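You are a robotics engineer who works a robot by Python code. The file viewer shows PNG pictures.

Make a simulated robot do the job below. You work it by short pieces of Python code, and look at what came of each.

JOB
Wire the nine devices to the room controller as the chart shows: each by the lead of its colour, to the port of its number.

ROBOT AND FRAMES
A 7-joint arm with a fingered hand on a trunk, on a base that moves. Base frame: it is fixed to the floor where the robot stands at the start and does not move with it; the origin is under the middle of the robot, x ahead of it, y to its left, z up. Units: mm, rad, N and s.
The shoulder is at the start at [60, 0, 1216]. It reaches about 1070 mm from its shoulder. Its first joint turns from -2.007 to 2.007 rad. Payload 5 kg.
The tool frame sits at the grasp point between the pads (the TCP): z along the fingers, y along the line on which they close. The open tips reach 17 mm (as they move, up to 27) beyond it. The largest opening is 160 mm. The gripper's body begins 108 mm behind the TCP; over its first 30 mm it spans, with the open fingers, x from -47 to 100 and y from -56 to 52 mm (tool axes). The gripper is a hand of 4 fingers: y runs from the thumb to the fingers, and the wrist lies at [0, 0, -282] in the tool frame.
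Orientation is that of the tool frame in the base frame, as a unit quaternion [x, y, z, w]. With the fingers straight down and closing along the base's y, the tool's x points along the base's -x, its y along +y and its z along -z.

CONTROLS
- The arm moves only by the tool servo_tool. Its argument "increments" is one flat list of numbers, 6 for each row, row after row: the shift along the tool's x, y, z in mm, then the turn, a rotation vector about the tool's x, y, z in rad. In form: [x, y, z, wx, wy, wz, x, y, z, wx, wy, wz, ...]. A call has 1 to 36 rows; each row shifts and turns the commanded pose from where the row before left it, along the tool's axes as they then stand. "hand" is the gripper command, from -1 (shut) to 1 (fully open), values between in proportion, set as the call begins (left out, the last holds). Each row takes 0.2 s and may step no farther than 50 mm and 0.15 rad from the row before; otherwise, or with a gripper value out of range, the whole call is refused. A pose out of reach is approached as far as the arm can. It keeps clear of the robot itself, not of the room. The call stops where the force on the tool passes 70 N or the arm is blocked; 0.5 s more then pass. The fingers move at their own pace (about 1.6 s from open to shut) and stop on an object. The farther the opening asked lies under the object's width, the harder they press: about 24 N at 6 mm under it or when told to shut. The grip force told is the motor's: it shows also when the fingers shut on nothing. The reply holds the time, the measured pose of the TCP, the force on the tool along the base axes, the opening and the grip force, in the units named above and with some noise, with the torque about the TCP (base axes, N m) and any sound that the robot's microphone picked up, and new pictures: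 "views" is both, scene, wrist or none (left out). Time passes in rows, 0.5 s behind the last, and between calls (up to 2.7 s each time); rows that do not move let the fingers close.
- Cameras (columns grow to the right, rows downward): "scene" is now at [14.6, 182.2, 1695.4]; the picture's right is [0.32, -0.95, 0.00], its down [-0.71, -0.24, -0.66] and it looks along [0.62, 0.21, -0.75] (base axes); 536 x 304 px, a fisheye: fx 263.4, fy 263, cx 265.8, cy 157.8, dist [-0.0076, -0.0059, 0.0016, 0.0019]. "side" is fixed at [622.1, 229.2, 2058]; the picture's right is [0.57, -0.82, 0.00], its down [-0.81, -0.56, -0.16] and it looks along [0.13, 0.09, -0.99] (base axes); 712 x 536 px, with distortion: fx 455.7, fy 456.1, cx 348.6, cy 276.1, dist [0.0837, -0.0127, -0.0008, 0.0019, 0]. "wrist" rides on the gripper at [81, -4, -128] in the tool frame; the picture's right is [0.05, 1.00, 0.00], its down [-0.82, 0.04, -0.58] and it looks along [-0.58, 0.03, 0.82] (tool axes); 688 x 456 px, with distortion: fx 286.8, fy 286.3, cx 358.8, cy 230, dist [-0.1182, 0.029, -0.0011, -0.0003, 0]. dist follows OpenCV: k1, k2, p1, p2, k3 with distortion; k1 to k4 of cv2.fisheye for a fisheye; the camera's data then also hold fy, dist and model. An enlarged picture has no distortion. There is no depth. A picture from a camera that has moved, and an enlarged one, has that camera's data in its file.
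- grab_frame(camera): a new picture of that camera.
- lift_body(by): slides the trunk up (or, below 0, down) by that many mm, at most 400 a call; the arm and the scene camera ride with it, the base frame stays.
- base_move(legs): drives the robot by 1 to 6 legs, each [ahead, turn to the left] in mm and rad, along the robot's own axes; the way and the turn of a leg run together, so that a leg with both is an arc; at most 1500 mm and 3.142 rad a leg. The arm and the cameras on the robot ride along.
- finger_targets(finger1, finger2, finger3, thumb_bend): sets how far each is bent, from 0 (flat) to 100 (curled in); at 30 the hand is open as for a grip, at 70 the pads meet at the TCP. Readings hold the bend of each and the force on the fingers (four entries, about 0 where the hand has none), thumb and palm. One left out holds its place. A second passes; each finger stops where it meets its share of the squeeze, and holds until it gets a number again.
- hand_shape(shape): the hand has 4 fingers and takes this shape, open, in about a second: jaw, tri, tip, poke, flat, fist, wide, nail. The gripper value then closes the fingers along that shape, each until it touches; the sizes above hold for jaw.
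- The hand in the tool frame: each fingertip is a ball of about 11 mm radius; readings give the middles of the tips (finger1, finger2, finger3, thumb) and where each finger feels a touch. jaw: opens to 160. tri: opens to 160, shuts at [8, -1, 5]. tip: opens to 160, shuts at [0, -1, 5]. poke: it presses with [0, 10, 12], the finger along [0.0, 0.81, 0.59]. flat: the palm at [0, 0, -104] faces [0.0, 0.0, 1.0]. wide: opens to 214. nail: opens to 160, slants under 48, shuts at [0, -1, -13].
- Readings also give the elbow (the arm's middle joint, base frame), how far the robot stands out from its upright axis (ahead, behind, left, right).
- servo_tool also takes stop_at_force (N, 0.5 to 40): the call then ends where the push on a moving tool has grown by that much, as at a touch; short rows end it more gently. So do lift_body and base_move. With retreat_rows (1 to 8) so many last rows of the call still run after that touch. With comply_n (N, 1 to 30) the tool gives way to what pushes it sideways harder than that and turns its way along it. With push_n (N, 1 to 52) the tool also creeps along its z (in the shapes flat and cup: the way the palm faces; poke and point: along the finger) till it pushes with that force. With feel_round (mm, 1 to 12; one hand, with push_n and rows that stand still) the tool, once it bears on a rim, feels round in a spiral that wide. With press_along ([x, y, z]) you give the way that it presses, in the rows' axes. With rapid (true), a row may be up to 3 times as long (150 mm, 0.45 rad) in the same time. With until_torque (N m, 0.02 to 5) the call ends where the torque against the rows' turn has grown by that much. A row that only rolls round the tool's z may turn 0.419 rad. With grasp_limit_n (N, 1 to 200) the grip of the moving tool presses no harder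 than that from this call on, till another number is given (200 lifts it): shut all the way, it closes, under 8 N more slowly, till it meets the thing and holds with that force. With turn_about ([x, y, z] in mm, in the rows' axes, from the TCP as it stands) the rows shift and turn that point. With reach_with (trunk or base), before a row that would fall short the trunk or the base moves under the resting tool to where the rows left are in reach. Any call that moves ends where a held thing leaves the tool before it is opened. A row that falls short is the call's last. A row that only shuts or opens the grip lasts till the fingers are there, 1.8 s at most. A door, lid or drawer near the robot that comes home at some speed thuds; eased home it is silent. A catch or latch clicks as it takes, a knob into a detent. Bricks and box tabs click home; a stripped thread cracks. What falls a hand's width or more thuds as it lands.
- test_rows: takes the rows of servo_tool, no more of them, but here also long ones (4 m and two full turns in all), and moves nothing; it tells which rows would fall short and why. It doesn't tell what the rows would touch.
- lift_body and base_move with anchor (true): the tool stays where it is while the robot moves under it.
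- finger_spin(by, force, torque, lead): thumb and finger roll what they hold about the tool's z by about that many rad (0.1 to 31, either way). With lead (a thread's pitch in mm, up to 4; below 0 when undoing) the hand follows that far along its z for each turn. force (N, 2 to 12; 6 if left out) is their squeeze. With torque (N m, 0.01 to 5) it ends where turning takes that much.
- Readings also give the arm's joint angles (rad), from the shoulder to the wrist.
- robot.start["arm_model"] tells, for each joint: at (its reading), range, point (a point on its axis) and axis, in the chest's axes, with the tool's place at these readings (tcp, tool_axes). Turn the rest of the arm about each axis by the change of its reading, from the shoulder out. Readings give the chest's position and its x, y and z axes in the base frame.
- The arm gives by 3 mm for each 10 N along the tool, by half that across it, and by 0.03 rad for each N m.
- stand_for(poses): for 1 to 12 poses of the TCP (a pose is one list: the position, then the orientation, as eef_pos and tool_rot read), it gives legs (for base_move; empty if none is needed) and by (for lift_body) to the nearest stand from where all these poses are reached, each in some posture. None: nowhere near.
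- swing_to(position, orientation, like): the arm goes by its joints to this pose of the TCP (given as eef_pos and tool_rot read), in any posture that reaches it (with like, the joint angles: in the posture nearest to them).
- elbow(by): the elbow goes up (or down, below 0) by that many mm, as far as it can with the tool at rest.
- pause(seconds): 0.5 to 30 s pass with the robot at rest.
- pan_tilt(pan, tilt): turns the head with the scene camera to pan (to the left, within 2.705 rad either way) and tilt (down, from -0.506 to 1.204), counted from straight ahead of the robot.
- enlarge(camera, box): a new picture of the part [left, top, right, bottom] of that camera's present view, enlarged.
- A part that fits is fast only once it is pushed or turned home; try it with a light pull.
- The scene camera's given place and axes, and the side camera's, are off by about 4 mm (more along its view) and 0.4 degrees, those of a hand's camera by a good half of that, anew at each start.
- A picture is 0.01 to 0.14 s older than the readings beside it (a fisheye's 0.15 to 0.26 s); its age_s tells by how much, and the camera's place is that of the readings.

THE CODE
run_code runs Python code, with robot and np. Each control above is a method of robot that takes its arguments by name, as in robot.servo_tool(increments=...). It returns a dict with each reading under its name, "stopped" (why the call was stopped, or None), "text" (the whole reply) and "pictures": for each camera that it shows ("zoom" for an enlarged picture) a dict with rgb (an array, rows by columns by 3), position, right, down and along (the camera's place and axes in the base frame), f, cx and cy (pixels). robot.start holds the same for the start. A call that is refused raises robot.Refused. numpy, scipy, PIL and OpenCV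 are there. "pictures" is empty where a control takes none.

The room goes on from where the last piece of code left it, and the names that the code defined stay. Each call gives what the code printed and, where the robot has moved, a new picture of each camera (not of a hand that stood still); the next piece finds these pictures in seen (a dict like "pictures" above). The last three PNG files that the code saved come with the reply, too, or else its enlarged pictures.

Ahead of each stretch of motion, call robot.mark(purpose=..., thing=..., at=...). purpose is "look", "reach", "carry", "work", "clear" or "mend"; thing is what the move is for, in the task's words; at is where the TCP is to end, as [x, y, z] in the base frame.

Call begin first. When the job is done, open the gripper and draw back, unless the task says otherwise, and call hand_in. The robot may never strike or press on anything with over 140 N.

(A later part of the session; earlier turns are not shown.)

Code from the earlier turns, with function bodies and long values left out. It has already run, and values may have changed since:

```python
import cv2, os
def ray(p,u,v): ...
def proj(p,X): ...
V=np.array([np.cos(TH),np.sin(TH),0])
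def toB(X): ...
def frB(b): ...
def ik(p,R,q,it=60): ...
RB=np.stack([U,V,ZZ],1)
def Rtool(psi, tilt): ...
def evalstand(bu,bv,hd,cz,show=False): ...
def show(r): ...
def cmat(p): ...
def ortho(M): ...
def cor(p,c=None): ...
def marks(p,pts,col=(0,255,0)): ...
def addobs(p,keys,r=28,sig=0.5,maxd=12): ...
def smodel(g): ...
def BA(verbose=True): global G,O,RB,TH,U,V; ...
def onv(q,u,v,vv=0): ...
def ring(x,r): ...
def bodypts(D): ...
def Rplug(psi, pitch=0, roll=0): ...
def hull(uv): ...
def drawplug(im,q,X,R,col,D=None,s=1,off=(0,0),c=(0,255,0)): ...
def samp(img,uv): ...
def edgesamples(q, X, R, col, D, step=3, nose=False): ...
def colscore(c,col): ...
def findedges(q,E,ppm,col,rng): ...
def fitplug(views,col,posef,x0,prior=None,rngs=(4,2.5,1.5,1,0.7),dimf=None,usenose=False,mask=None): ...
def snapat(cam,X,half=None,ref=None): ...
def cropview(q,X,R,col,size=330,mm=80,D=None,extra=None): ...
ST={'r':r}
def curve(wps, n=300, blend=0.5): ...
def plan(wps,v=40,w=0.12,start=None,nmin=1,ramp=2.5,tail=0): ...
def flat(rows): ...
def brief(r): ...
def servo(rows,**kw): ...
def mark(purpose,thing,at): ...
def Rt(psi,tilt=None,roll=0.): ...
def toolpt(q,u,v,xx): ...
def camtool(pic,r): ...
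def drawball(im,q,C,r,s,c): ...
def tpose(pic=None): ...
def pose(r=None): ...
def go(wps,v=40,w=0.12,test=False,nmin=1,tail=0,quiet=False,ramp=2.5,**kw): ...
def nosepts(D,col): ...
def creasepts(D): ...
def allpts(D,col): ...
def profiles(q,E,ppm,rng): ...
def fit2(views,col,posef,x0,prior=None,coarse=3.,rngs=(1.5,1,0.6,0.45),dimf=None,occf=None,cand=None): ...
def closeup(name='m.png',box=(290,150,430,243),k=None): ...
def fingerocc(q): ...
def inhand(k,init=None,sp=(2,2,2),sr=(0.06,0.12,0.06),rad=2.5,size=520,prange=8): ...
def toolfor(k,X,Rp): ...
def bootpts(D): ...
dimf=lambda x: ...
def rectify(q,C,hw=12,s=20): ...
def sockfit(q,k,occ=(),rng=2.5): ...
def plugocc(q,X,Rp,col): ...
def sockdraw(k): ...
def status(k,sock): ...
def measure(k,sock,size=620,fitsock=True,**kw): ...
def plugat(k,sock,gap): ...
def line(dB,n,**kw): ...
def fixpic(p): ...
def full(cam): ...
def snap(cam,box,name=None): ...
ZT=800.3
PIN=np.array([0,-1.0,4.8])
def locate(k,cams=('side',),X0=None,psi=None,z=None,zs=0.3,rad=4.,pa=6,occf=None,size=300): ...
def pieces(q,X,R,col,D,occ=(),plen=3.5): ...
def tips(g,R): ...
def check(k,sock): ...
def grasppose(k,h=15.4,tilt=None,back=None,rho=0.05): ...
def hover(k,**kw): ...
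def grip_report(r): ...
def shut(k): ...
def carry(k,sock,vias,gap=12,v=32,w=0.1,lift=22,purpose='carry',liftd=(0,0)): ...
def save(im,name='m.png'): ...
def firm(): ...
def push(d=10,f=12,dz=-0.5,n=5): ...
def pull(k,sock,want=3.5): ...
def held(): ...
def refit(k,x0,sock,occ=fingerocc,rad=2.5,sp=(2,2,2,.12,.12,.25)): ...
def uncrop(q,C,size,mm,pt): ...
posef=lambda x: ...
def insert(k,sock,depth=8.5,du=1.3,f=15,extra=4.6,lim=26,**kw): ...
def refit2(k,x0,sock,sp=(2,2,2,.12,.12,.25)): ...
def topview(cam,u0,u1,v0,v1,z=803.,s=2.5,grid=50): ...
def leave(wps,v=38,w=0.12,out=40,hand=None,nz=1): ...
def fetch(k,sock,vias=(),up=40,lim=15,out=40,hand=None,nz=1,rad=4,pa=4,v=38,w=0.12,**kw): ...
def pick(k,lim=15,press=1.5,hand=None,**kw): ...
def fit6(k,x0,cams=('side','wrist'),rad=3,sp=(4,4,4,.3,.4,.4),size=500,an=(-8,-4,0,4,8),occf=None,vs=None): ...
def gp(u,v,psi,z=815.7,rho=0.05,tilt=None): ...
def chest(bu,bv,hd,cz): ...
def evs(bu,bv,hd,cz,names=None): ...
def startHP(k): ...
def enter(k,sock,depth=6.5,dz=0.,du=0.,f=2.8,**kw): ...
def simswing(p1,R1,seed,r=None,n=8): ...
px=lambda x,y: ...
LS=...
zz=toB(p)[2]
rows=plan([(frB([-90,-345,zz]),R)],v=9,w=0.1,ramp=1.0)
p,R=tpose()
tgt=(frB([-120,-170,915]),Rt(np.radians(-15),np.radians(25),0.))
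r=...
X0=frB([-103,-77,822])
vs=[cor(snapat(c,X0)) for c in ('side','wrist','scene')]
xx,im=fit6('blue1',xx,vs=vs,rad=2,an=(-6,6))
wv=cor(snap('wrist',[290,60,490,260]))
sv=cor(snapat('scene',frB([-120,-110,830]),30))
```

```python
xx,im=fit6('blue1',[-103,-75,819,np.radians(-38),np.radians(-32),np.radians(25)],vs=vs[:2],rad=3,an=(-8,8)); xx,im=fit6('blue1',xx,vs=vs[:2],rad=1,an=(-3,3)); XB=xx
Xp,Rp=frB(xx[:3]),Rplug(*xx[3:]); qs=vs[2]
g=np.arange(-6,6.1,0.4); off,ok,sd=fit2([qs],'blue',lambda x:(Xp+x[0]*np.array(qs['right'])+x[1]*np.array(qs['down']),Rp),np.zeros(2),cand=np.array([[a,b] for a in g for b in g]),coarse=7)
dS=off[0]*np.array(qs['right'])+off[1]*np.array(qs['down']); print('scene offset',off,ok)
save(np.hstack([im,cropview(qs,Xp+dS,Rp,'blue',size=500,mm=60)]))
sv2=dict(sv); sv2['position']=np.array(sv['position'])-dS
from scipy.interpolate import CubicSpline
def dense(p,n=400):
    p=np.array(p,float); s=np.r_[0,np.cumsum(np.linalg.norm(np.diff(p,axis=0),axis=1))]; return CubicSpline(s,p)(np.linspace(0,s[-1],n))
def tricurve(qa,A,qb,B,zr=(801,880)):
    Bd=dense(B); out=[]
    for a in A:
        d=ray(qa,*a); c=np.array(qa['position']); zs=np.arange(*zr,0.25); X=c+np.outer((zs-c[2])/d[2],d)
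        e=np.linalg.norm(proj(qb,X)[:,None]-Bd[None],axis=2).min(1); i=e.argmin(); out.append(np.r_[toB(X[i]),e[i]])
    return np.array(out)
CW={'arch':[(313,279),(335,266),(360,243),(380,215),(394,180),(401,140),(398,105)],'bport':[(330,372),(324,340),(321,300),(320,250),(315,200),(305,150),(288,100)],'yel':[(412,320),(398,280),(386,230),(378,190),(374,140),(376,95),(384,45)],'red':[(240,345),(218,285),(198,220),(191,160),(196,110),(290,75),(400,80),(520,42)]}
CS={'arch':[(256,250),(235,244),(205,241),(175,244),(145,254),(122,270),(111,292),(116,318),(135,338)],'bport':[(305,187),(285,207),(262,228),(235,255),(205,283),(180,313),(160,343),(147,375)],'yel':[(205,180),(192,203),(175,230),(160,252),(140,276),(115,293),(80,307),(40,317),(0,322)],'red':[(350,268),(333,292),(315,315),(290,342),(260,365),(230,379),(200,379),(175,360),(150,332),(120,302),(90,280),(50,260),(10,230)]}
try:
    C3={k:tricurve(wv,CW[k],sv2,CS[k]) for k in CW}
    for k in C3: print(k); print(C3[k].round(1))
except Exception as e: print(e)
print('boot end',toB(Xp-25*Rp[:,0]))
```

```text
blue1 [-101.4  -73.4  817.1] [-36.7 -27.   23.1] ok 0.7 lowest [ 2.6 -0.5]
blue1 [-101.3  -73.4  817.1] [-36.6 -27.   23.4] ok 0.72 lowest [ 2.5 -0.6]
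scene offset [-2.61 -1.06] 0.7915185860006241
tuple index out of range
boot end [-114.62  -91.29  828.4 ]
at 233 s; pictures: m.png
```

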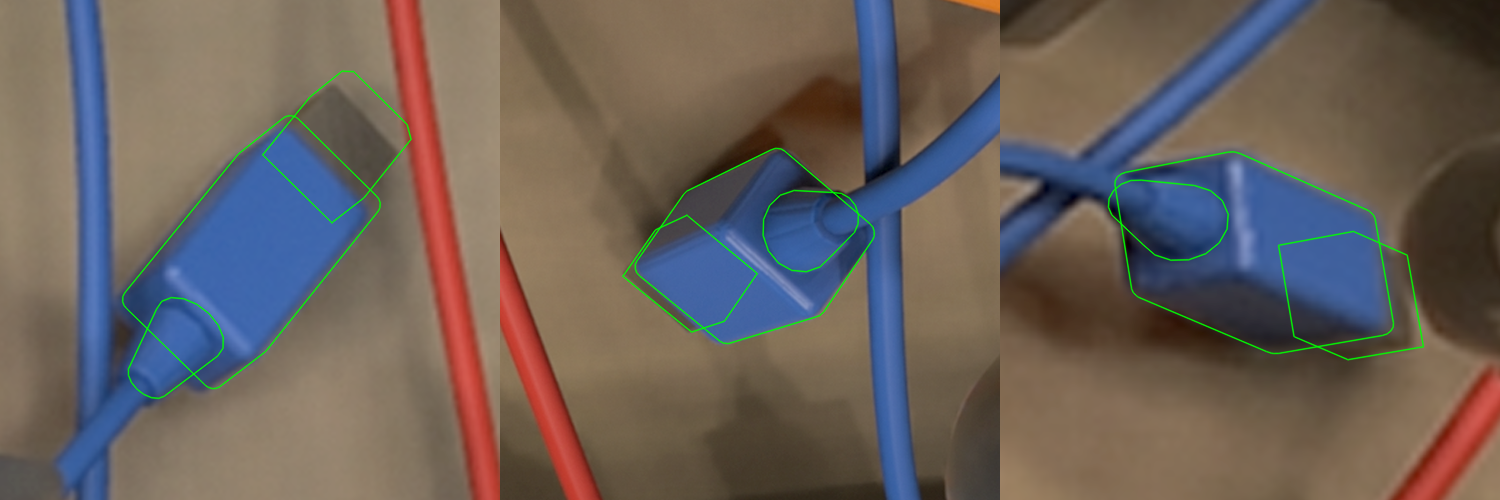

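```python
import io,contextlib
best=None
for pit in(-32,-38):
  for z in(819,822):
    x0=np.array([-103,-76.5,z,np.radians(-39),np.radians(pit),np.radians(25)]); posef=lambda x:(frB(x[:3]),Rplug(*x[3:]))
    rng=np.random.default_rng(1); cand=np.c_[rng.uniform(-2,2,(20000,3)),rng.uniform(-.07,.07,(20000,3))]
    x,ok,sd=fit2(vs,'blue',posef,x0,prior=lambda x:(x-x0)/np.array([4,4,4,.3,.3,.3]),cand=cand,coarse=4)
    print(x[:3].round(1),np.degrees(x[3:]).round(1),round(ok,2))
    if best is None or ok>best[0]: best=(ok,x)
XB=best[1]; Xp,Rp=posef(XB); save(np.hstack([cropview(q,Xp,Rp,'blue',size=500,mm=60) for q in vs]))
def tricurve(qa,A,qb,B,zr=(801,880)):
    Bd=dense(B); out=[]
    for a in A:
        c,d=ray(qa,*a); zs=np.arange(*zr,0.25); X=c+np.outer((zs-c[2])/d[2],d)
        e=np.linalg.norm(proj(qb,X)[:,None]-Bd[None],axis=2).min(1); i=e.argmin(); out.append(np.r_[toB(X[i]),e[i]])
    return np.array(out)
C3={k:tricurve(wv,CW[k],sv,CS[k]) for k in CW}
for k in C3: print(k); print(C3[k].round(1))
print('boot end',toB(Xp-25*Rp[:,0]),RB.T@Rp)
```

```text
[-102.2  -74.4  817.6] [-36.  -29.2  22.7] 0.61
[-102.6  -74.6  817.6] [-37.1 -27.4  22.6] 0.69
[-102.4  -74.3  817.4] [-35.3 -31.2  24.4] 0.67
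[-102.3  -74.4  817.8] [-36.2 -30.   23.1] 0.65
arch
[[-118.9 -105.3  839.2    0.1]
 [-128.8 -114.5  842.     0.2]
 [-139.3 -125.7  842.5    0.1]
 [-147.3 -135.7  840.2    0. ]
 [-152.6 -154.5  844.8    0.1]
 [-153.9 -188.8  868.5    0. ]
 [-156.4 -161.1  818.2    0.1]]
bport
[[-119.9  -69.5  861.5    0.2]
 [-121.5  -98.5  864.2    0.2]
 [-122.7 -112.6  855.8    0.3]
 [-122.9 -112.   830.8    0. ]
 [-124.5 -133.4  825.8    0. ]
 [-124.3 -153.5  822.5    0. ]
 [-124.9 -186.3  841.     0.1]]
yel
[[-157.1  -57.3  831.     4.5]
 [-153.1  -49.9  801.     1. ]
 [-149.4  -86.1  801.     2. ]
 [-147.6 -110.1  801.     2.9]
 [-147.7 -157.5  828.5    3.4]
 [-149.  -195.4  858.8    1.3]
 [-152.1 -201.1  848.2    0.1]]
red
[[ -82.7  -81.5  850.5   15.7]
 [ -78.6 -103.5  834.2    0.1]
 [ -78.4 -131.3  824.2    0.4]
 [ -81.5 -150.7  813.8    0.1]
 [ -87.5 -164.7  805.8    0.5]
 [-123.1 -174.   811.     0.3]
 [-157.4 -169.7  818.     0.3]
 [-191.7 -176.4  820.8    0.2]]
boot end [-116.02  -92.31  829.1 ] [[ 0.54 -0.63  0.56]
 [ 0.71  0.7   0.11]
 [-0.46  0.34  0.82]]
at 233 s; pictures: m.png
```

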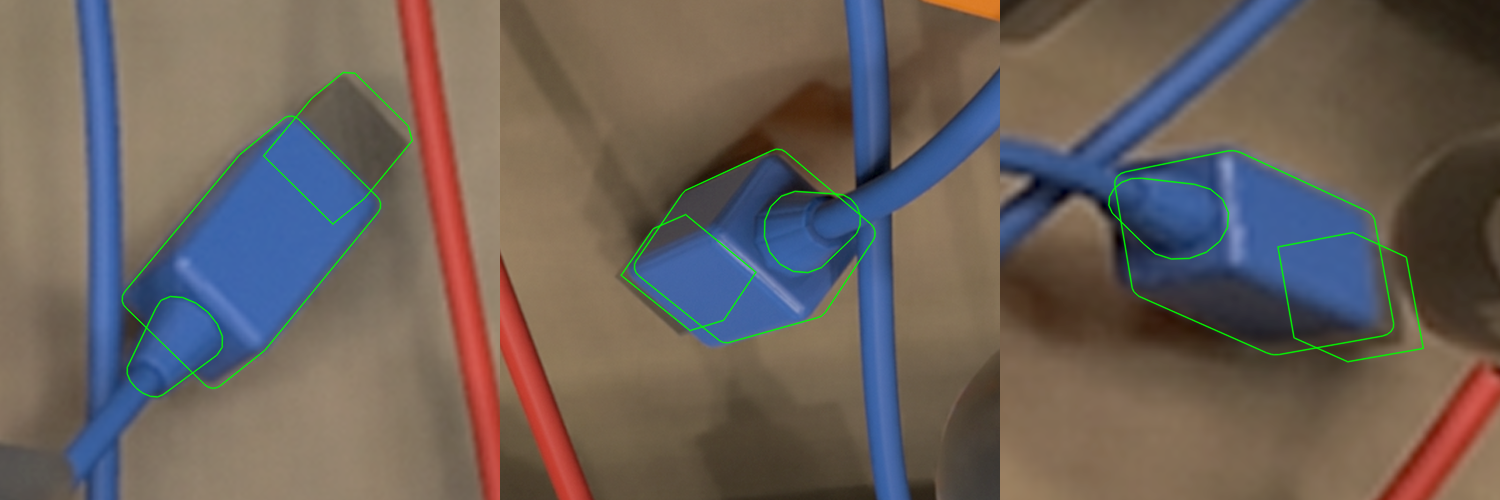

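```python
def uncrop2(q,X,pts,size=500,mm=60):
    u,v=proj(q,X);ppm=q['f']/np.dot(X-q['position'],q['along']);s=size/(mm*ppm); off=np.array([u,v])-size/2/s
    return (np.array(pts,float)+0.5)/s+off-0.5,ppm
M=np.array([[-25,0,0],[-14.5,7.4,6.2],[-14.5,-7.4,6.2],[14.6,7.6,6.3],[14.6,-7.6,6.3]])
picks=[[(150,380),(182,263),(260,345),(295,125),(378,205)],[(322,218),(302,311),(222,240),(212,347),(138,265)],[(135,188),(228,158),(238,262),(372,222),(378,328)]]
UV=[uncrop2(q,Xp,pk) for q,pk in zip(vs,picks)]
def rs(x):
    X=frB(x[:3]); R=Rplug(*x[3:6]); o=[np.zeros(2),np.zeros(2),x[6:8]]
    return np.concatenate([((proj(q,X+M@R.T)-uv)/ppm+oo).ravel() for q,(uv,ppm),oo in zip(vs,UV,o)]+[x[6:8]/5])
s=LS(rs,np.r_[XB,0,0]); print(s.x[:3].round(1),np.degrees(s.x[3:6]).round(1),s.x[6:].round(1),np.sqrt((s.fun**2).mean()).round(2))
XB2=s.x[:6]; X2,R2=frB(XB2[:3]),Rplug(*XB2[3:]); print('boot end',toB(X2-25*R2[:,0]),RB.T@R2,'nose low',(X2+np.array([[26.5,a*5.85,-3.85] for a in(1,-1)])@R2.T)[:,2]-ZT)
save(np.hstack([cropview(q,X2,R2,'blue',size=500,mm=60) for q in vs]))
sv2=dict(sv); sv2['position']=np.array(sv['position'])-(s.x[6]*np.array(sv['right'])+s.x[7]*np.array(sv['down']))
print(tricurve(wv,CW['arch'],sv2,CS['arch']).round(1))
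```

```text
[-102.4  -75.   818.1] [-36.5 -28.3  26.8] [-1.5 -0.6] 0.73
boot end [-115.51  -92.69  829.93] [[ 0.52 -0.59  0.61]
 [ 0.71  0.7   0.07]
 [-0.47  0.4   0.79]] nose low [ 4.49 -0.16]
[[-118.7 -104.1  838.2    0.2]
 [-128.5 -111.9  839.8    0.2]
 [-139.  -119.1  836.5    0.2]
 [-147.3 -125.8  830.5    0.1]
 [-153.3 -136.9  825.8    0. ]
 [-155.7 -163.1  837.5    0.4]
 [-155.7 -170.1  830.2    0.1]]
at 233 s; pictures: m.png
```

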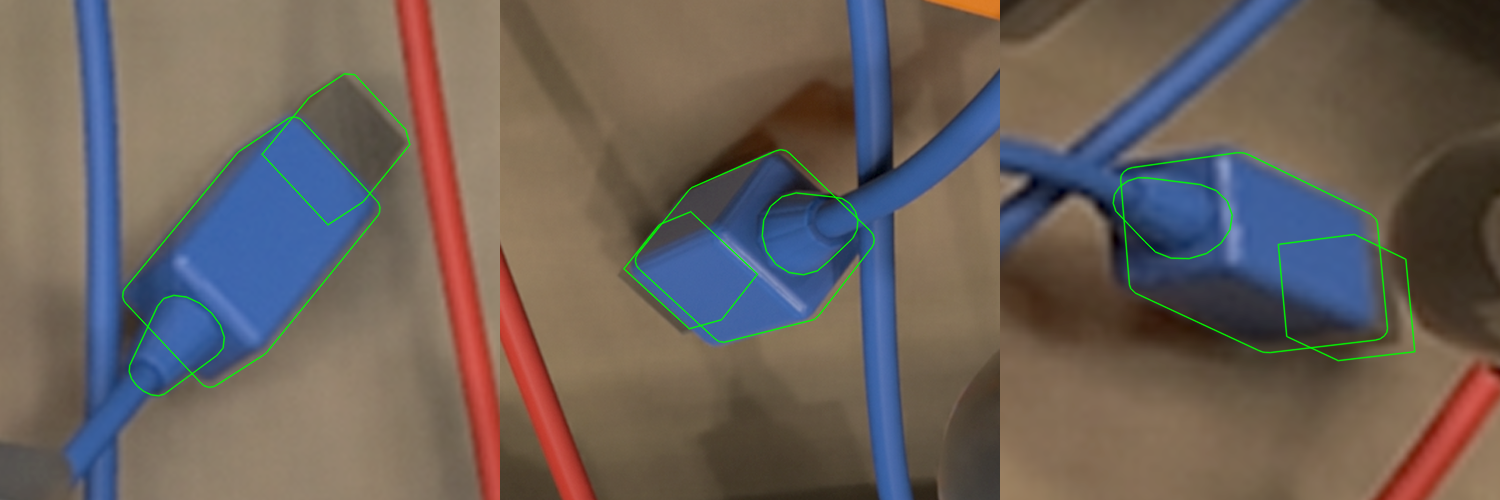

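```python
Rc_=Rt(np.radians(-38),np.radians(8),0.)
Cp=frB([-134,-113,838]); g=Cp-Rc_@PIN
print(tips(g,Rc_))
mark('mend','blue lead, lift its plug out by the cord',g)
wv0=wv
r=go([(g+[0,0,48]-8*V,Rc_),(g+[0,0,26],Rc_)],v=22,w=0.09,tail=1,test=True,hand=-0.86)
print(r['fingertips'])
wv=cor(snap('wrist',[290,130,430,223])); save(np.clip(255*(wv['rgb']/255.)**0.7,0,255).astype(np.uint8),'a.png')
im=np.clip(255*(wv['rgb']/255.)**0.7,0,255).astype(np.uint8).copy()
for j,a_ in enumerate(CW['arch'][:6]):
    c_,d_=ray(wv0,*a_)
    for z in (830,835,840,845,850):
        uv=proj(wv,c_+d_*(z-c_[2])/d_[2]); cv2.circle(im,(int(uv[0]),int(uv[1])),3 if z==840 else 2,(0,255,0) if z!=830 else (255,0,0),-1)
save(im,'b.png')
```

```text
{'f1': array([-252.88,  -61.32,  853.43]), 'f3': array([-216.3 ,  -14.5 ,  861.78]), 'cam': array([-205.42, -202.79,  935.78])}
t=234.9 tcpB=[-136.2  -112.75  868.2 ] F_B=[0.79 0.91 0.8 ] w=10.7 gf=0.0 ff=[0.1, 0.0, 0.0, 0.0, 0.1, 0.0] q=[ 0.82  0.6   0.77  1.41 -0.99  1.48 -0.78] stop=None
   > joints allow a turn about the tool's z of: [4.014, -2.269]
   err [-0.92  0.25 -0.64] [-2.14 -5.88  1.31] rows 10 eef-cam [-0.08 -0.09  0.09]
[[30.2, 125.6, -14.9], [0.3, 16.6, 6.2], [-29.5, 122.8, -13.7], [0.3, -18.3, 3.5]]
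at 235 s; pictures: scene, wrist, side, a.png, b.png
```

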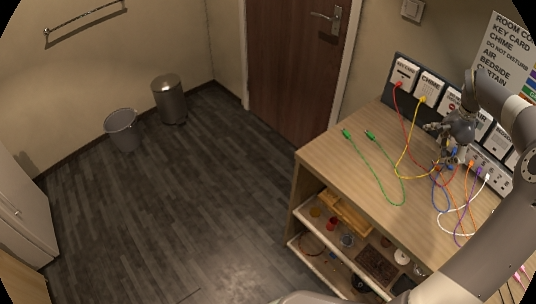

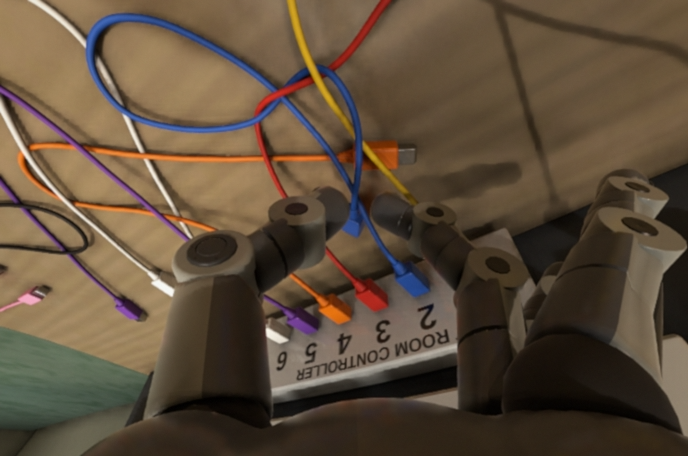

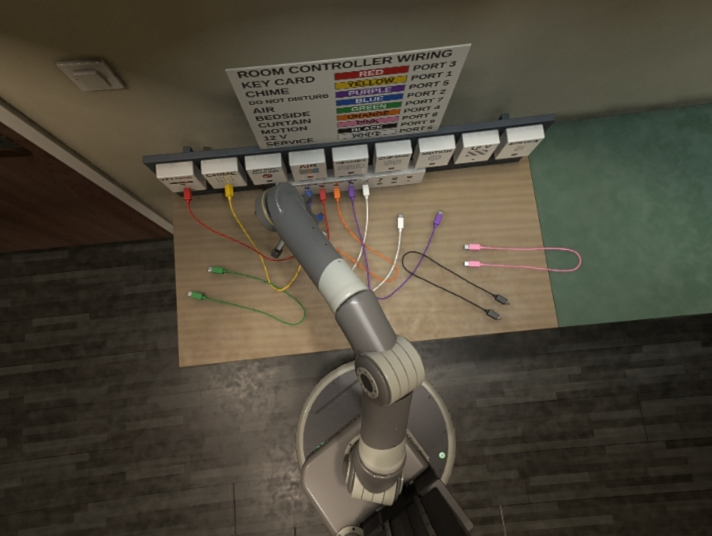

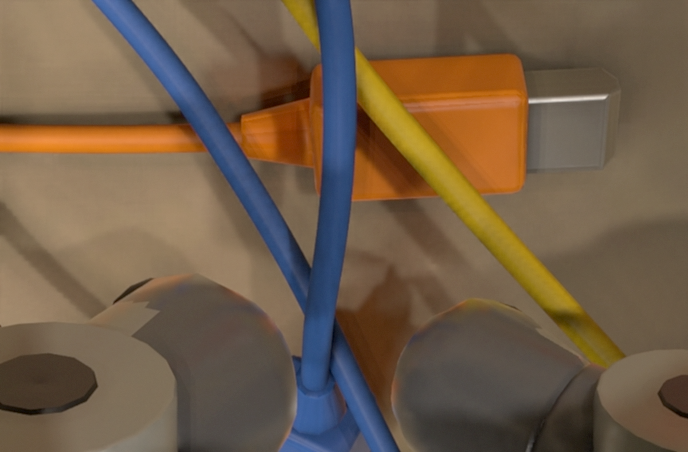

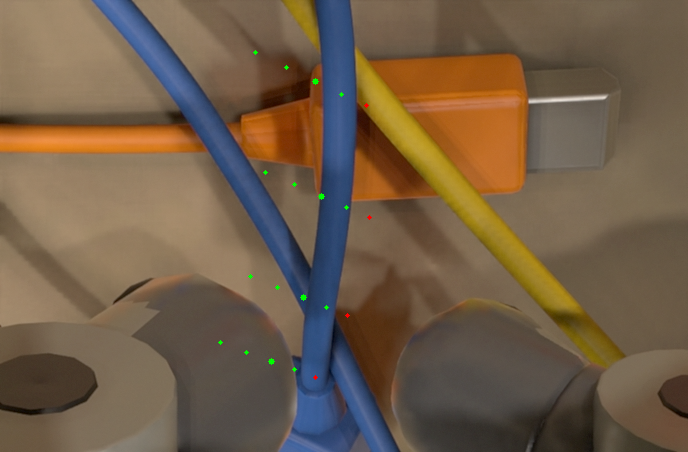

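```python
Z2={'arch':[(315,390),(319,330),(328,260),(336,180),(339,100),(337,40),(333,0)],'bport':[(385,450),(345,370),(300,285),(240,175),(180,85),(110,0)],'yel':[(610,360),(520,265),(440,178),(370,90),(295,0)]}
for k in Z2: print(k); print(tricurve(wv,Z2[k],wv0,CW[k]).round(1))
```

```text
arch
[[-115.8  -92.3  830.     4.1]
 [-124.8 -103.6  834.8    0.2]
 [-133.4 -113.5  837.2    0.3]
 [-140.9 -122.5  837.2    0.1]
 [-146.8 -130.3  835.8    0.2]
 [-150.2 -135.6  833.5    0. ]
 [-152.1 -139.   831.5    0.2]]
bport
[[-118.   -77.3  830.8    0.2]
 [-120.1  -90.9  827.     0.3]
 [-122.  -104.7  823.2    0.1]
 [-123.1 -120.6  816.5    0.1]
 [-123.2 -134.3  812.5    0.2]
 [-122.5 -148.   810.2    0.1]]
yel
[[-154.2  -74.9  832.5    0.1]
 [-151.3  -94.7  830.8    0.2]
 [-149.4 -111.7  830.2    0.2]
 [-148.  -125.4  827.     0.2]
 [-147.3 -140.1  827.5    0.2]]
at 235 s; pictures: none, as the robot has not moved
```

```python
Cp=frB([-132.3,-112.2,837.0]); g=Cp-Rc_@np.array([0,-1.2,2.4])
r=go([(g,Rc_)],v=7,w=0.05,ramp=1.5,tail=1,grasp_limit_n=18)
closeup('a.png',(290,150,430,243))
if abs(r['contact_force'][2])<3:
    r=robot.finger_targets(finger2=78,thumb_bend=76); ST['r']=r; brief(r); print(r['fingertips']); grip_report(r)
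    closeup('b.png',(290,150,430,243))
```

```text
t=236.6 tcpB=[-132.19 -111.19  840.5 ] F_B=[-0.33 -0.38  0.6 ] w=10.8 gf=0.0 ff=[0.0, 0.0, 0.1, 0.0, 0.1, 0.0] q=[ 0.83  0.63  0.76  1.46 -0.97  1.4  -0.74] stop=None
   > joints allow a turn about the tool's z of: [4.014, -2.269]
   err [1.02 0.37 0.87] [-2.33  6.42  2.63] rows 7 eef-cam [0.24 0.16 0.26]
t=237.6 tcpB=[-132.18 -111.34  840.3 ] F_B=[-0.57 -0.96  0.8 ] w=123.5 gf=0.1 ff=[0.0, 0.1, 0.0, 0.0, 0.1, 0.1] q=[ 0.83  0.63  0.76  1.46 -0.97  1.4  -0.74] stop=None
   > mean force: [0.24, -0.04, 0.03]
[[30.2, 125.6, -14.9], [0.0, 11.3, 5.0], [-29.5, 122.8, -13.7], [0.1, -10.2, 2.3]]
   no touch
at 238 s; pictures: scene, wrist, side, a.png, b.png
```

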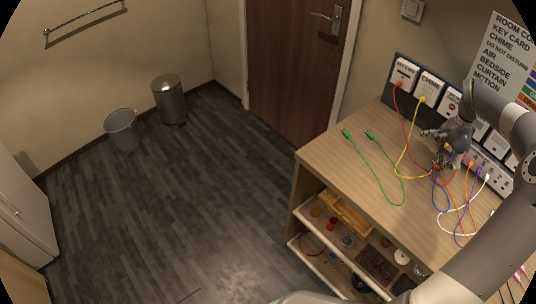

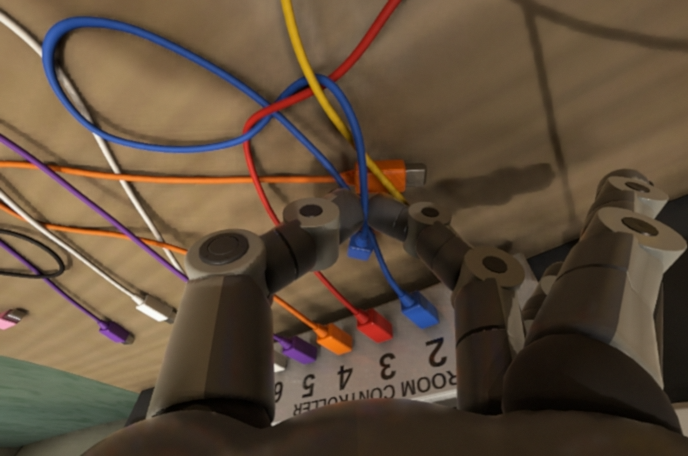

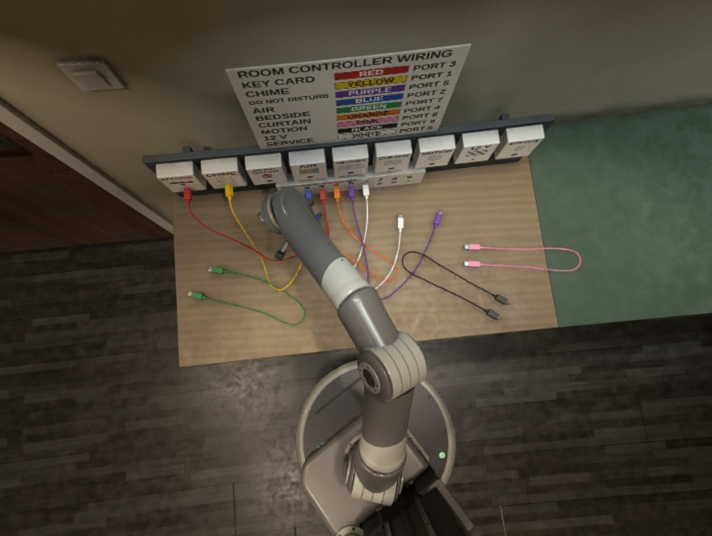

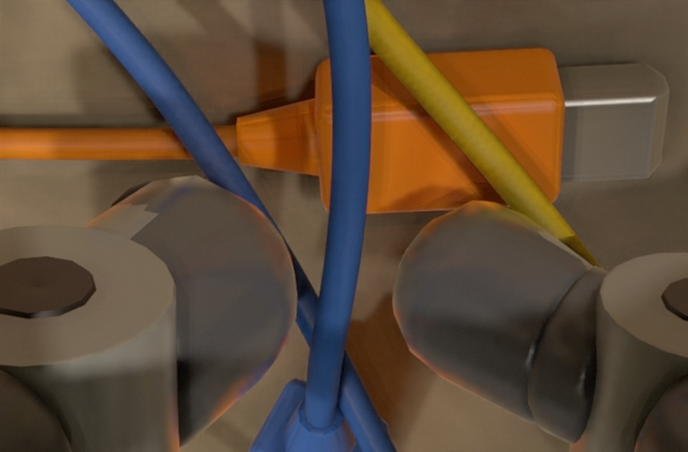

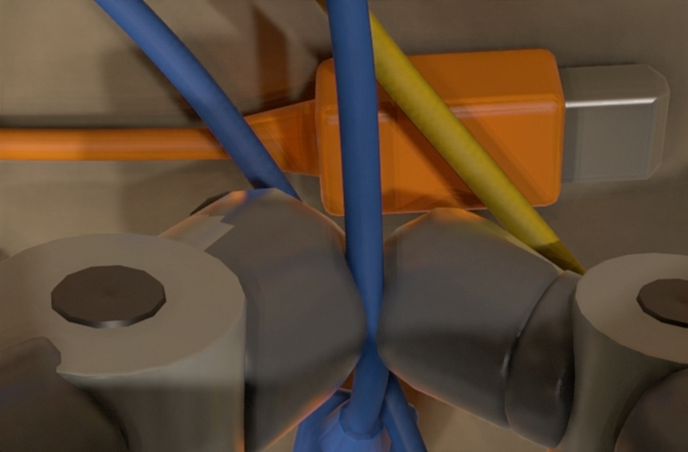

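```python
def cordw(q,y,x0,half=40,col='blue'):
    im=q['rgb'][y-4:y+5,int(x0-half):int(x0+half)].astype(float).mean(0); s=(im[:,2]-im[:,0])/(im.sum(1)+30)
    i=s.argmax(); lo=np.percentile(s,10); th=(np.median(s[s>(s.max()+lo)/2])+lo)/2; a=i;b=i
    while a>0 and s[a]>th:a-=1
    while b<len(s)-1 and s[b]>th:b+=1
    xa=a+(th-s[a])/(s[a+1]-s[a]); xb=b-(th-s[b])/(s[b-1]-s[b]); return int(x0-half)+(xa+xb)/2,xb-xa
for y,X in ((260,[-133.4,-113.5,837.2]),(180,[-140.9,-122.5,837.2])):
    x,wd=cordw(wv,y,332 if y<200 else 335,half=28); print('ref',x,wd,wd*((frB(X)-wv['position'])@wv['along'])/wv['f'])
p,R=tpose()
rows=np.r_[np.zeros((1,6)),plan([(p+RB@np.array([2.0,2.5,-5.0]),R)],v=3,w=0.05,ramp=1,tail=1)]
r=servo(rows,hand=-0.88); brief(r)
q=closeup('a.png',(290,150,430,243)); p,R=tpose()
for y in (120,180,240,280,310):
    x,wd=cordw(q,y,345,half=42); d=4.0*q['f']/wd; c_,d_=ray(q,x,y); X=c_+d_*d/(d_@q['along']); print(y,round(x,1),round(wd,1),toB(X).round(1),(R.T@(X-p)).round(1))
```

```text
ref 327.86387245602907 29.646776806482894 3.7757259938448033
ref 336.8978086834216 31.12139584884038 3.779043144794044
t=238.9 tcpB=[-131.16 -108.78  833.2 ] F_B=[-0.48 -0.25  0.4 ] w=11.8 gf=0.0 ff=[0.0, 0.0, 0.0, 0.0, 0.0, 0.0] q=[ 0.83  0.64  0.76  1.46 -0.98  1.39 -0.74] stop=None
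   > joints allow a turn about the tool's z of: [4.014, -2.269]
120 377.4 56.2 [-157.8 -144.5  864.1] [ 40.   -0.6 -36.5]
180 366.1 37.7 [-140.4 -119.2  827. ] [14.5  1.1  4.3]
240 360.9 37.3 [-136.8 -114.9  830.1] [8.5 0.8 2.1]
280 355.8 36.5 [-133.4 -111.   830.6] [3.4 0.6 2.2]
310 339.6 59.8 [-152.1 -141.1  877.8] [ 32.   -2.9 -49.3]
at 239 s; pictures: scene, wrist, side, a.png
```

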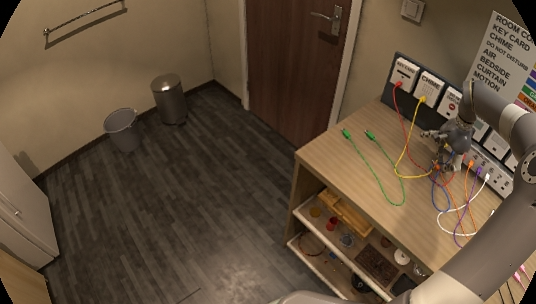

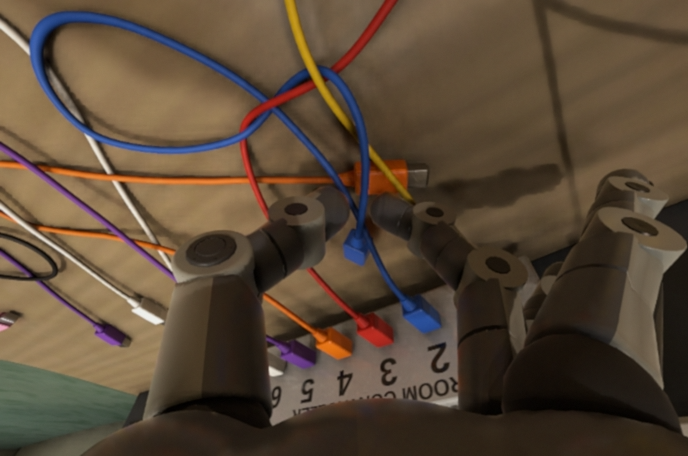

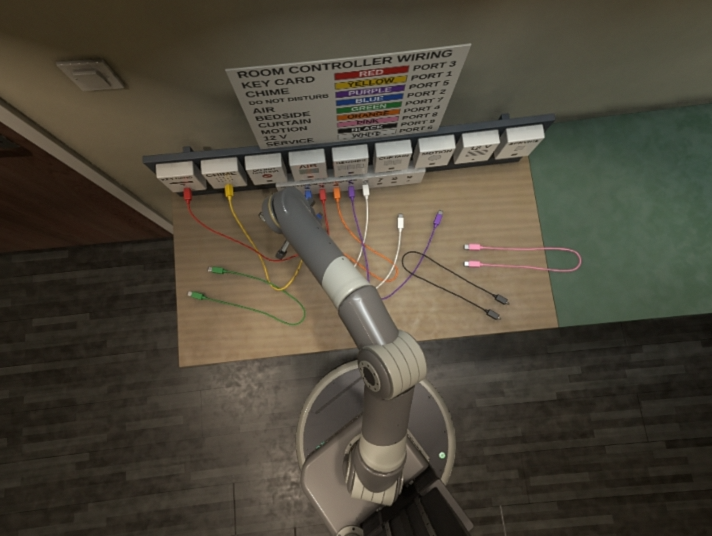

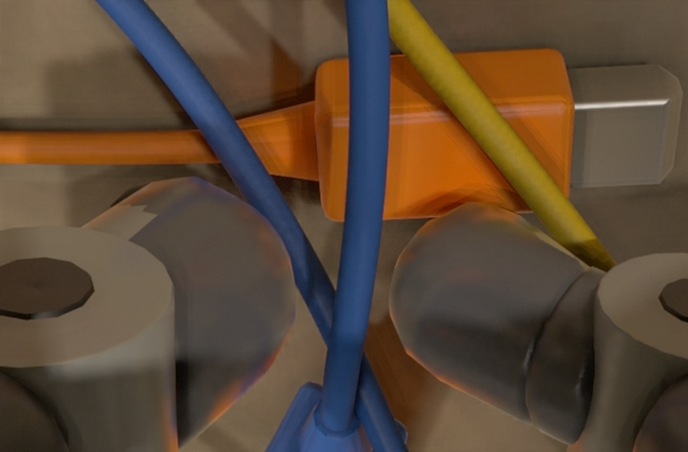

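```python
p,R=tpose()
r=servo(plan([(p+RB@np.array([-1.0,-1.5,6.0]),R)],v=3,w=0.05,ramp=1,tail=0)); brief(r)
r=servo(np.zeros((2,6)),hand=-0.995,grasp_limit_n=9); brief(r); print(r['fingertips'],r['bend'])
q=closeup('a.png',(290,150,430,243))
```

```text
t=239.9 tcpB=[-131.98 -112.17  839.7 ] F_B=[-0.13 -0.15  0.  ] w=11.2 gf=0.0 ff=[0.0, 0.1, 0.1, 0.1, 0.0, 0.0] q=[ 0.83  0.63  0.76  1.45 -0.97  1.4  -0.74] stop=None
   > joints allow a turn about the tool's z of: [4.014, -2.269]
t=241.2 tcpB=[-132.05 -112.25  839.6 ] F_B=[0.56 0.04 1.2 ] w=0.1 gf=8.7 ff=[0.0, 0.0, 0.0, 0.0, 0.0, 0.1] q=[ 0.83  0.63  0.76  1.45 -0.97  1.4  -0.74] stop=None
   > mean force: [0.04, 0.0, 0.32]
   > joints allow a turn about the tool's z of: [4.014, -2.269]
[[29.4, 120.3, -11.2], [-0.5, 11.3, 7.3], [-30.2, 115.4, -7.8], [-0.4, -12.7, 5.3]] [6.0, 70.0, 8.0, 70.0]
at 241 s; pictures: scene, wrist, side, a.png
```

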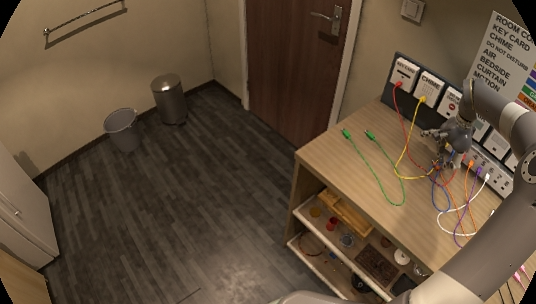

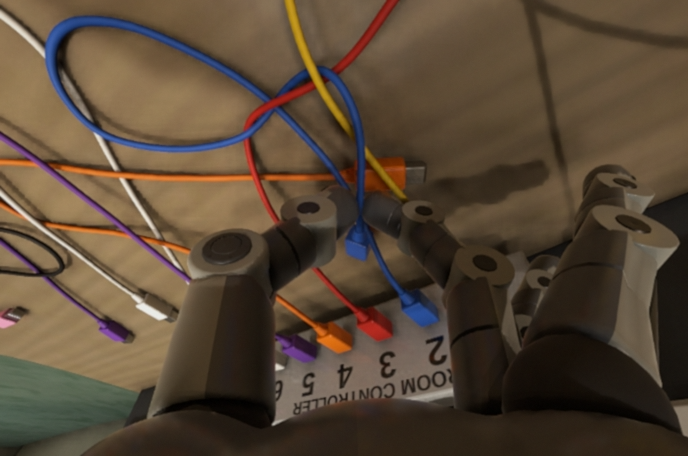

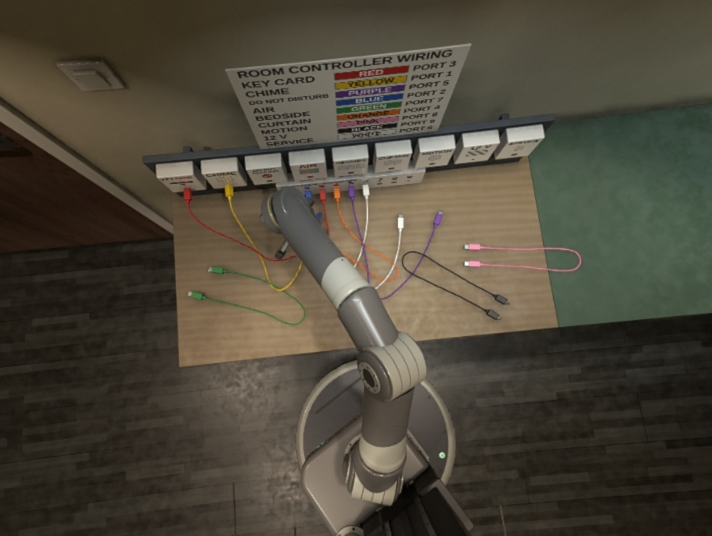

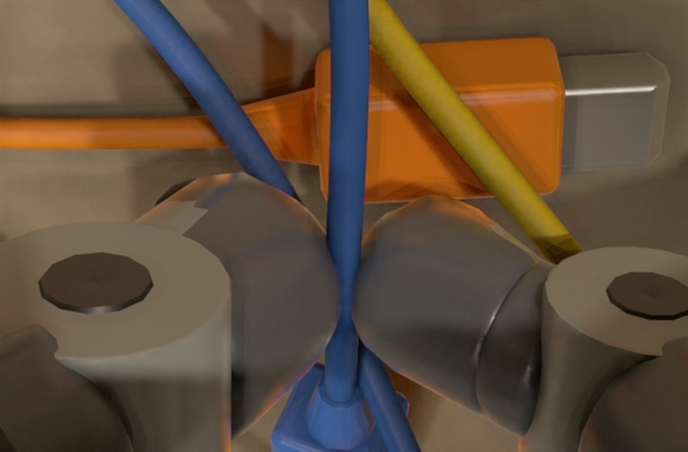

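```python
mark('mend','blue lead, lay its plug down in the clear',frB([-205,-118,826]))
r=go([(frB([-136,-118,858]),Rt(np.radians(-32),np.radians(16),0)),(frB([-150,-120,876]),Rt(np.radians(-12),np.radians(28),0))],v=14,w=0.07,tail=1,test=True)
q=closeup('a.png',(260,130,460,263))
save(topview('side',-300,-50,-250,0,s=3),'b.png')
```

```text
t=244.0 tcpB=[-149.9  -119.52  877.1 ] F_B=[ 0.47 -0.68  0.3 ] w=0.1 gf=8.9 ff=[0.0, 0.1, 0.0, 0.0, 0.1, 0.0] q=[ 0.94  0.38  0.88  1.8  -1.06  0.94 -0.74] stop=None
   > joints allow a turn about the tool's z of: [3.84, -2.269]
   err [-0.28  0.84  0.98] [ 5.63 -1.27 -1.28] rows 12 eef-cam [ 0.38 -0.37  0.12]
at 244 s; pictures: scene, wrist, side, a.png, b.png
```

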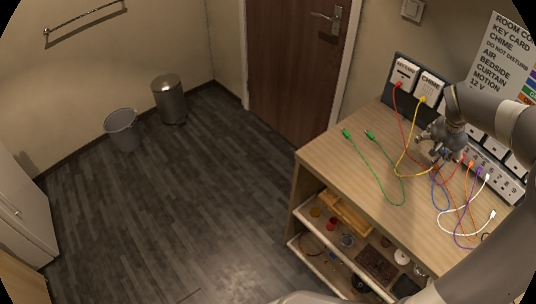

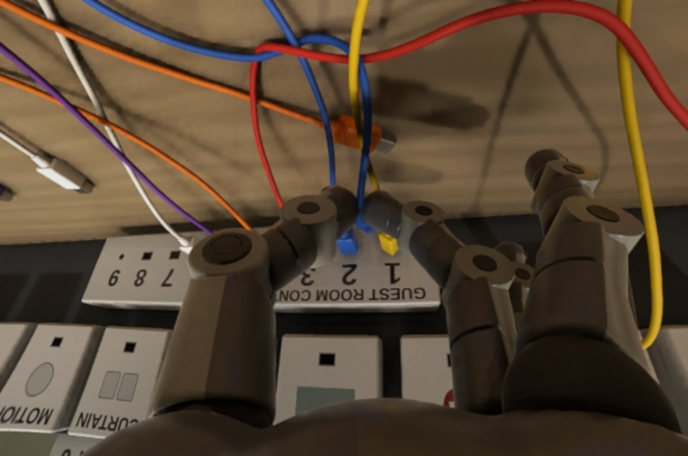

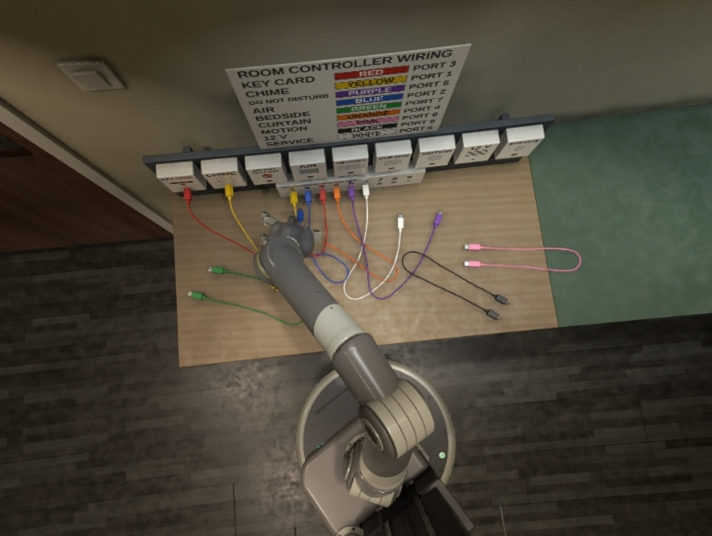

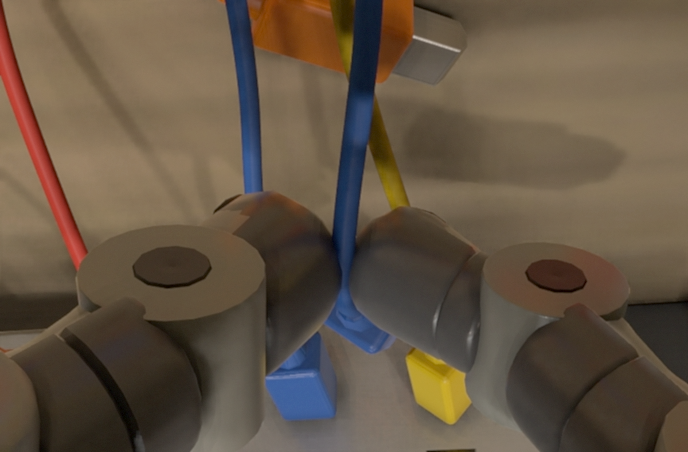

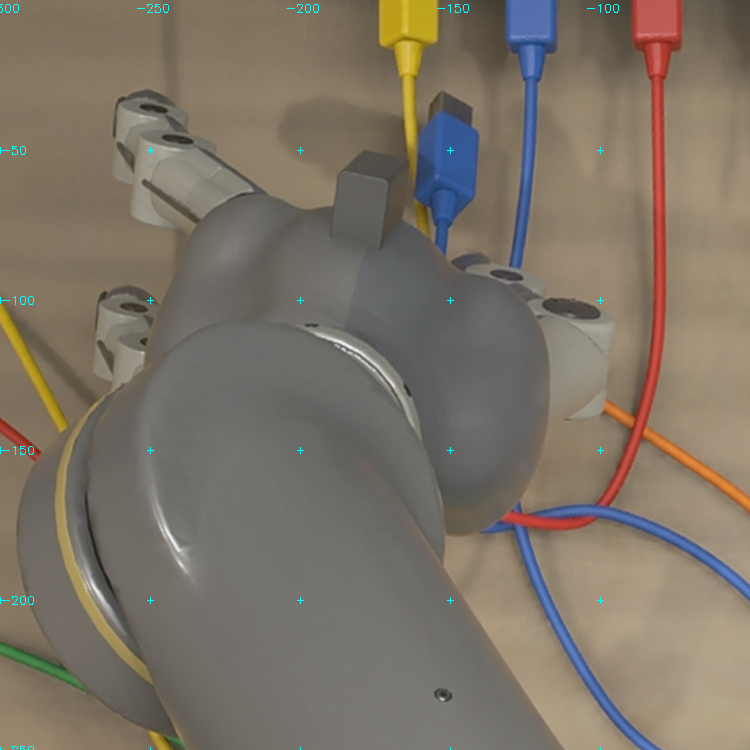

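```python
r=robot.finger_targets(finger1=0,finger2=80,finger3=0,thumb_bend=78); ST['r']=r; brief(r); print(r['fingertips'],r['bend'])
r=go([(frB([-188,-114,874]),Rt(np.radians(18),np.radians(29),0)),(frB([-216,-116,856]),Rt(np.radians(42),np.radians(28),0)),(frB([-210,-120,832]),Rt(np.radians(46),np.radians(27),0))],v=16,w=0.085,tail=1,test=True,grasp_limit_n=20)
q=closeup('a.png',(260,130,460,263))
save(topview('side',-330,-80,-250,0,s=3),'b.png')
```

```text
t=245.4 tcpB=[-150.11 -119.47  877.1 ] F_B=[ 0.1  -0.35  0.7 ] w=112.6 gf=0.1 ff=[0.0, 0.0, 0.1, 0.0, 0.1, 0.0] q=[ 0.94  0.38  0.88  1.8  -1.06  0.94 -0.74] stop=None
   > mean force: [-0.14, 0.08, -0.25]
[[29.8, 112.8, -4.3], [0.2, 11.8, 6.6], [-29.9, 112.6, -5.2], [-0.1, -10.6, 3.8]] [12.0, 69.0, 12.0, 70.0]
t=248.8 tcpB=[-210.66 -118.26  830.9 ] F_B=[-1.7   3.07  1.4 ] w=123.8 gf=0.0 ff=[0.0, 0.0, 0.0, 0.1, 0.1, 0.1] q=[ 1.23  0.72  1.23  1.76 -0.92  0.85 -1.85] stop=None
   > joints allow a turn about the tool's z of: [6.283, -1.222]
   err [-0.84  2.05 -1.1 ] [ -5.66   0.69 -14.21] rows 16 eef-cam [ 0.18 -0.3  -0.  ]
at 249 s; pictures: scene, wrist, side, a.png, b.png
```

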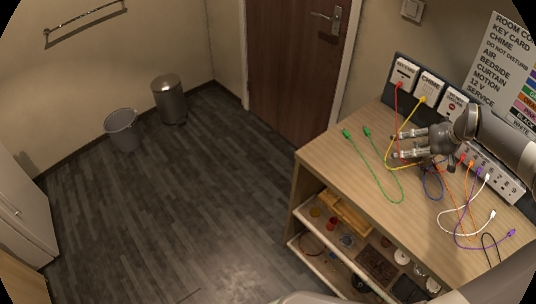

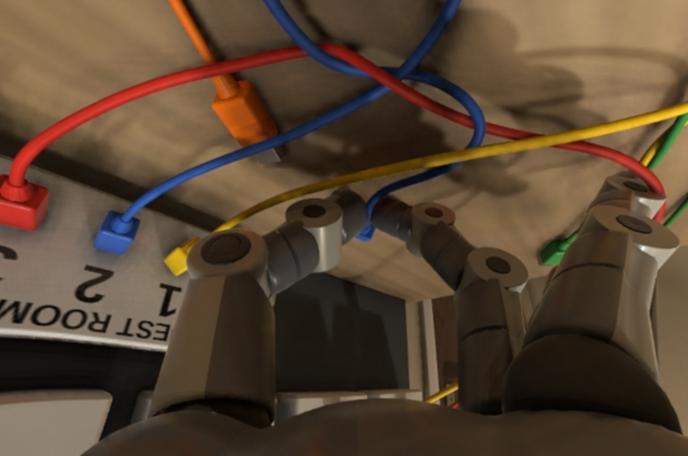

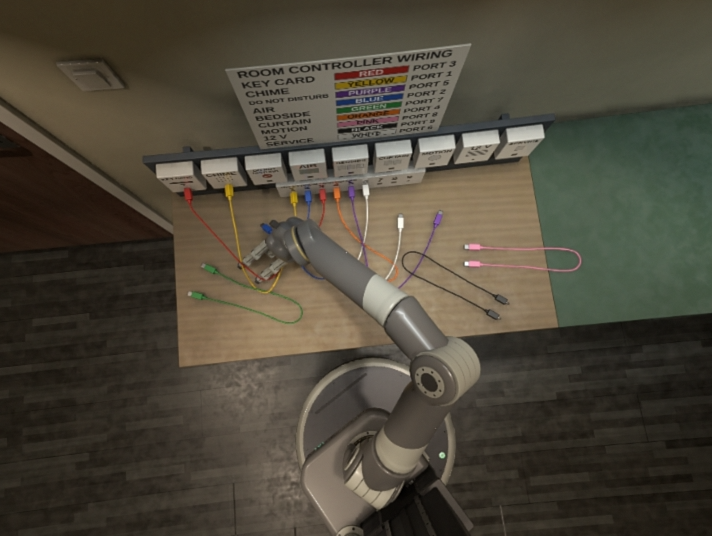

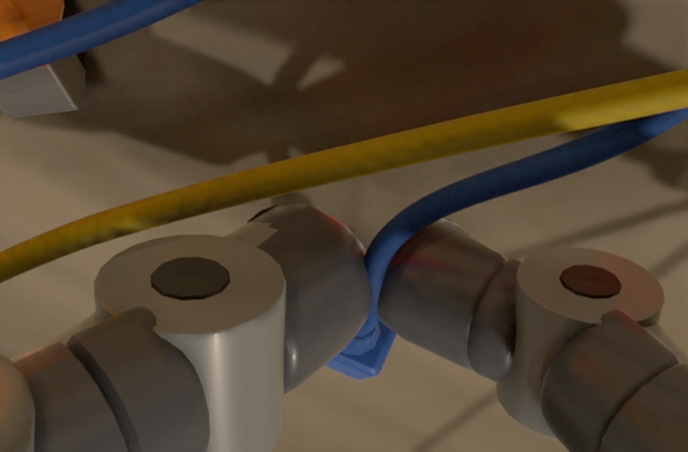

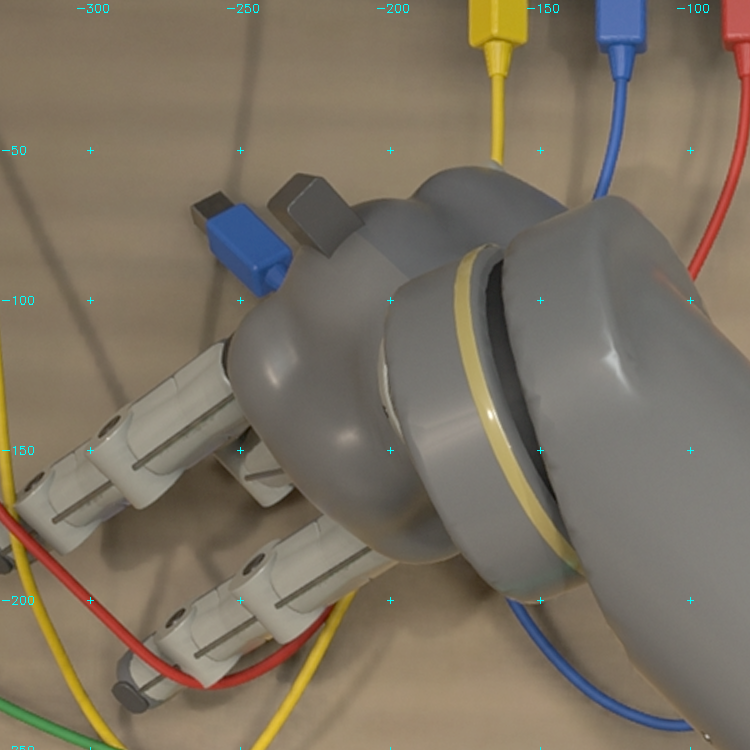

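```python
p,R=tpose(); Xg=toB(p+R@np.array([0,0,5])+Rplug(np.radians(44))[:,0]*47); print(Xg)
vs=[cor(snapat(c,frB(Xg))) for c in ('side','wrist','scene')]
occ=lambda q: fingerocc(q) if q['cam']=='wrist' else ()
res_=[]
for roll in(-30,0,30,60):
    x0=np.array([-242,-88,824,np.radians(42),np.radians(-8),np.radians(roll)]); posef=lambda x:(frB(x[:3]),Rplug(*x[3:]))
    rng=np.random.default_rng(1); cand=np.c_[rng.uniform(-4,4,(30000,3)),rng.uniform(-.15,.15,(30000,3))]
    x,ok,sd=fit2(vs[:2],'blue',posef,x0,prior=lambda x:(x-x0)/np.array([6,6,6,.3,.3,.4]),cand=cand,coarse=6,occf=occ)
    print(roll,x[:3].round(1),np.degrees(x[3:]).round(1),round(ok,2)); res_.append((ok,x))
x=max(res_,key=lambda a:a[0])[1]; Xp,Rp=posef(x)
save(np.vstack([np.hstack([cropview(q,Xp,Rr,'blue',size=500,mm=70) for q in vs]) for Rr in(Rp,None)]))
```

```text
[-245.11  -82.57  826.44]
-30 [-238.4  -88.2  821.4] [ 41.3 -19.5 -19.3] 0.43
0 [-246.4  -86.3  823.7] [46.3  2.8 13.9] 0.43
30 [-246.3  -85.8  819. ] [44.4 -8.7 18.2] 0.52
60 [-238.8  -88.2  826.3] [44.7 -0.8 62.2] 0.39
at 249 s; pictures: m.png
```

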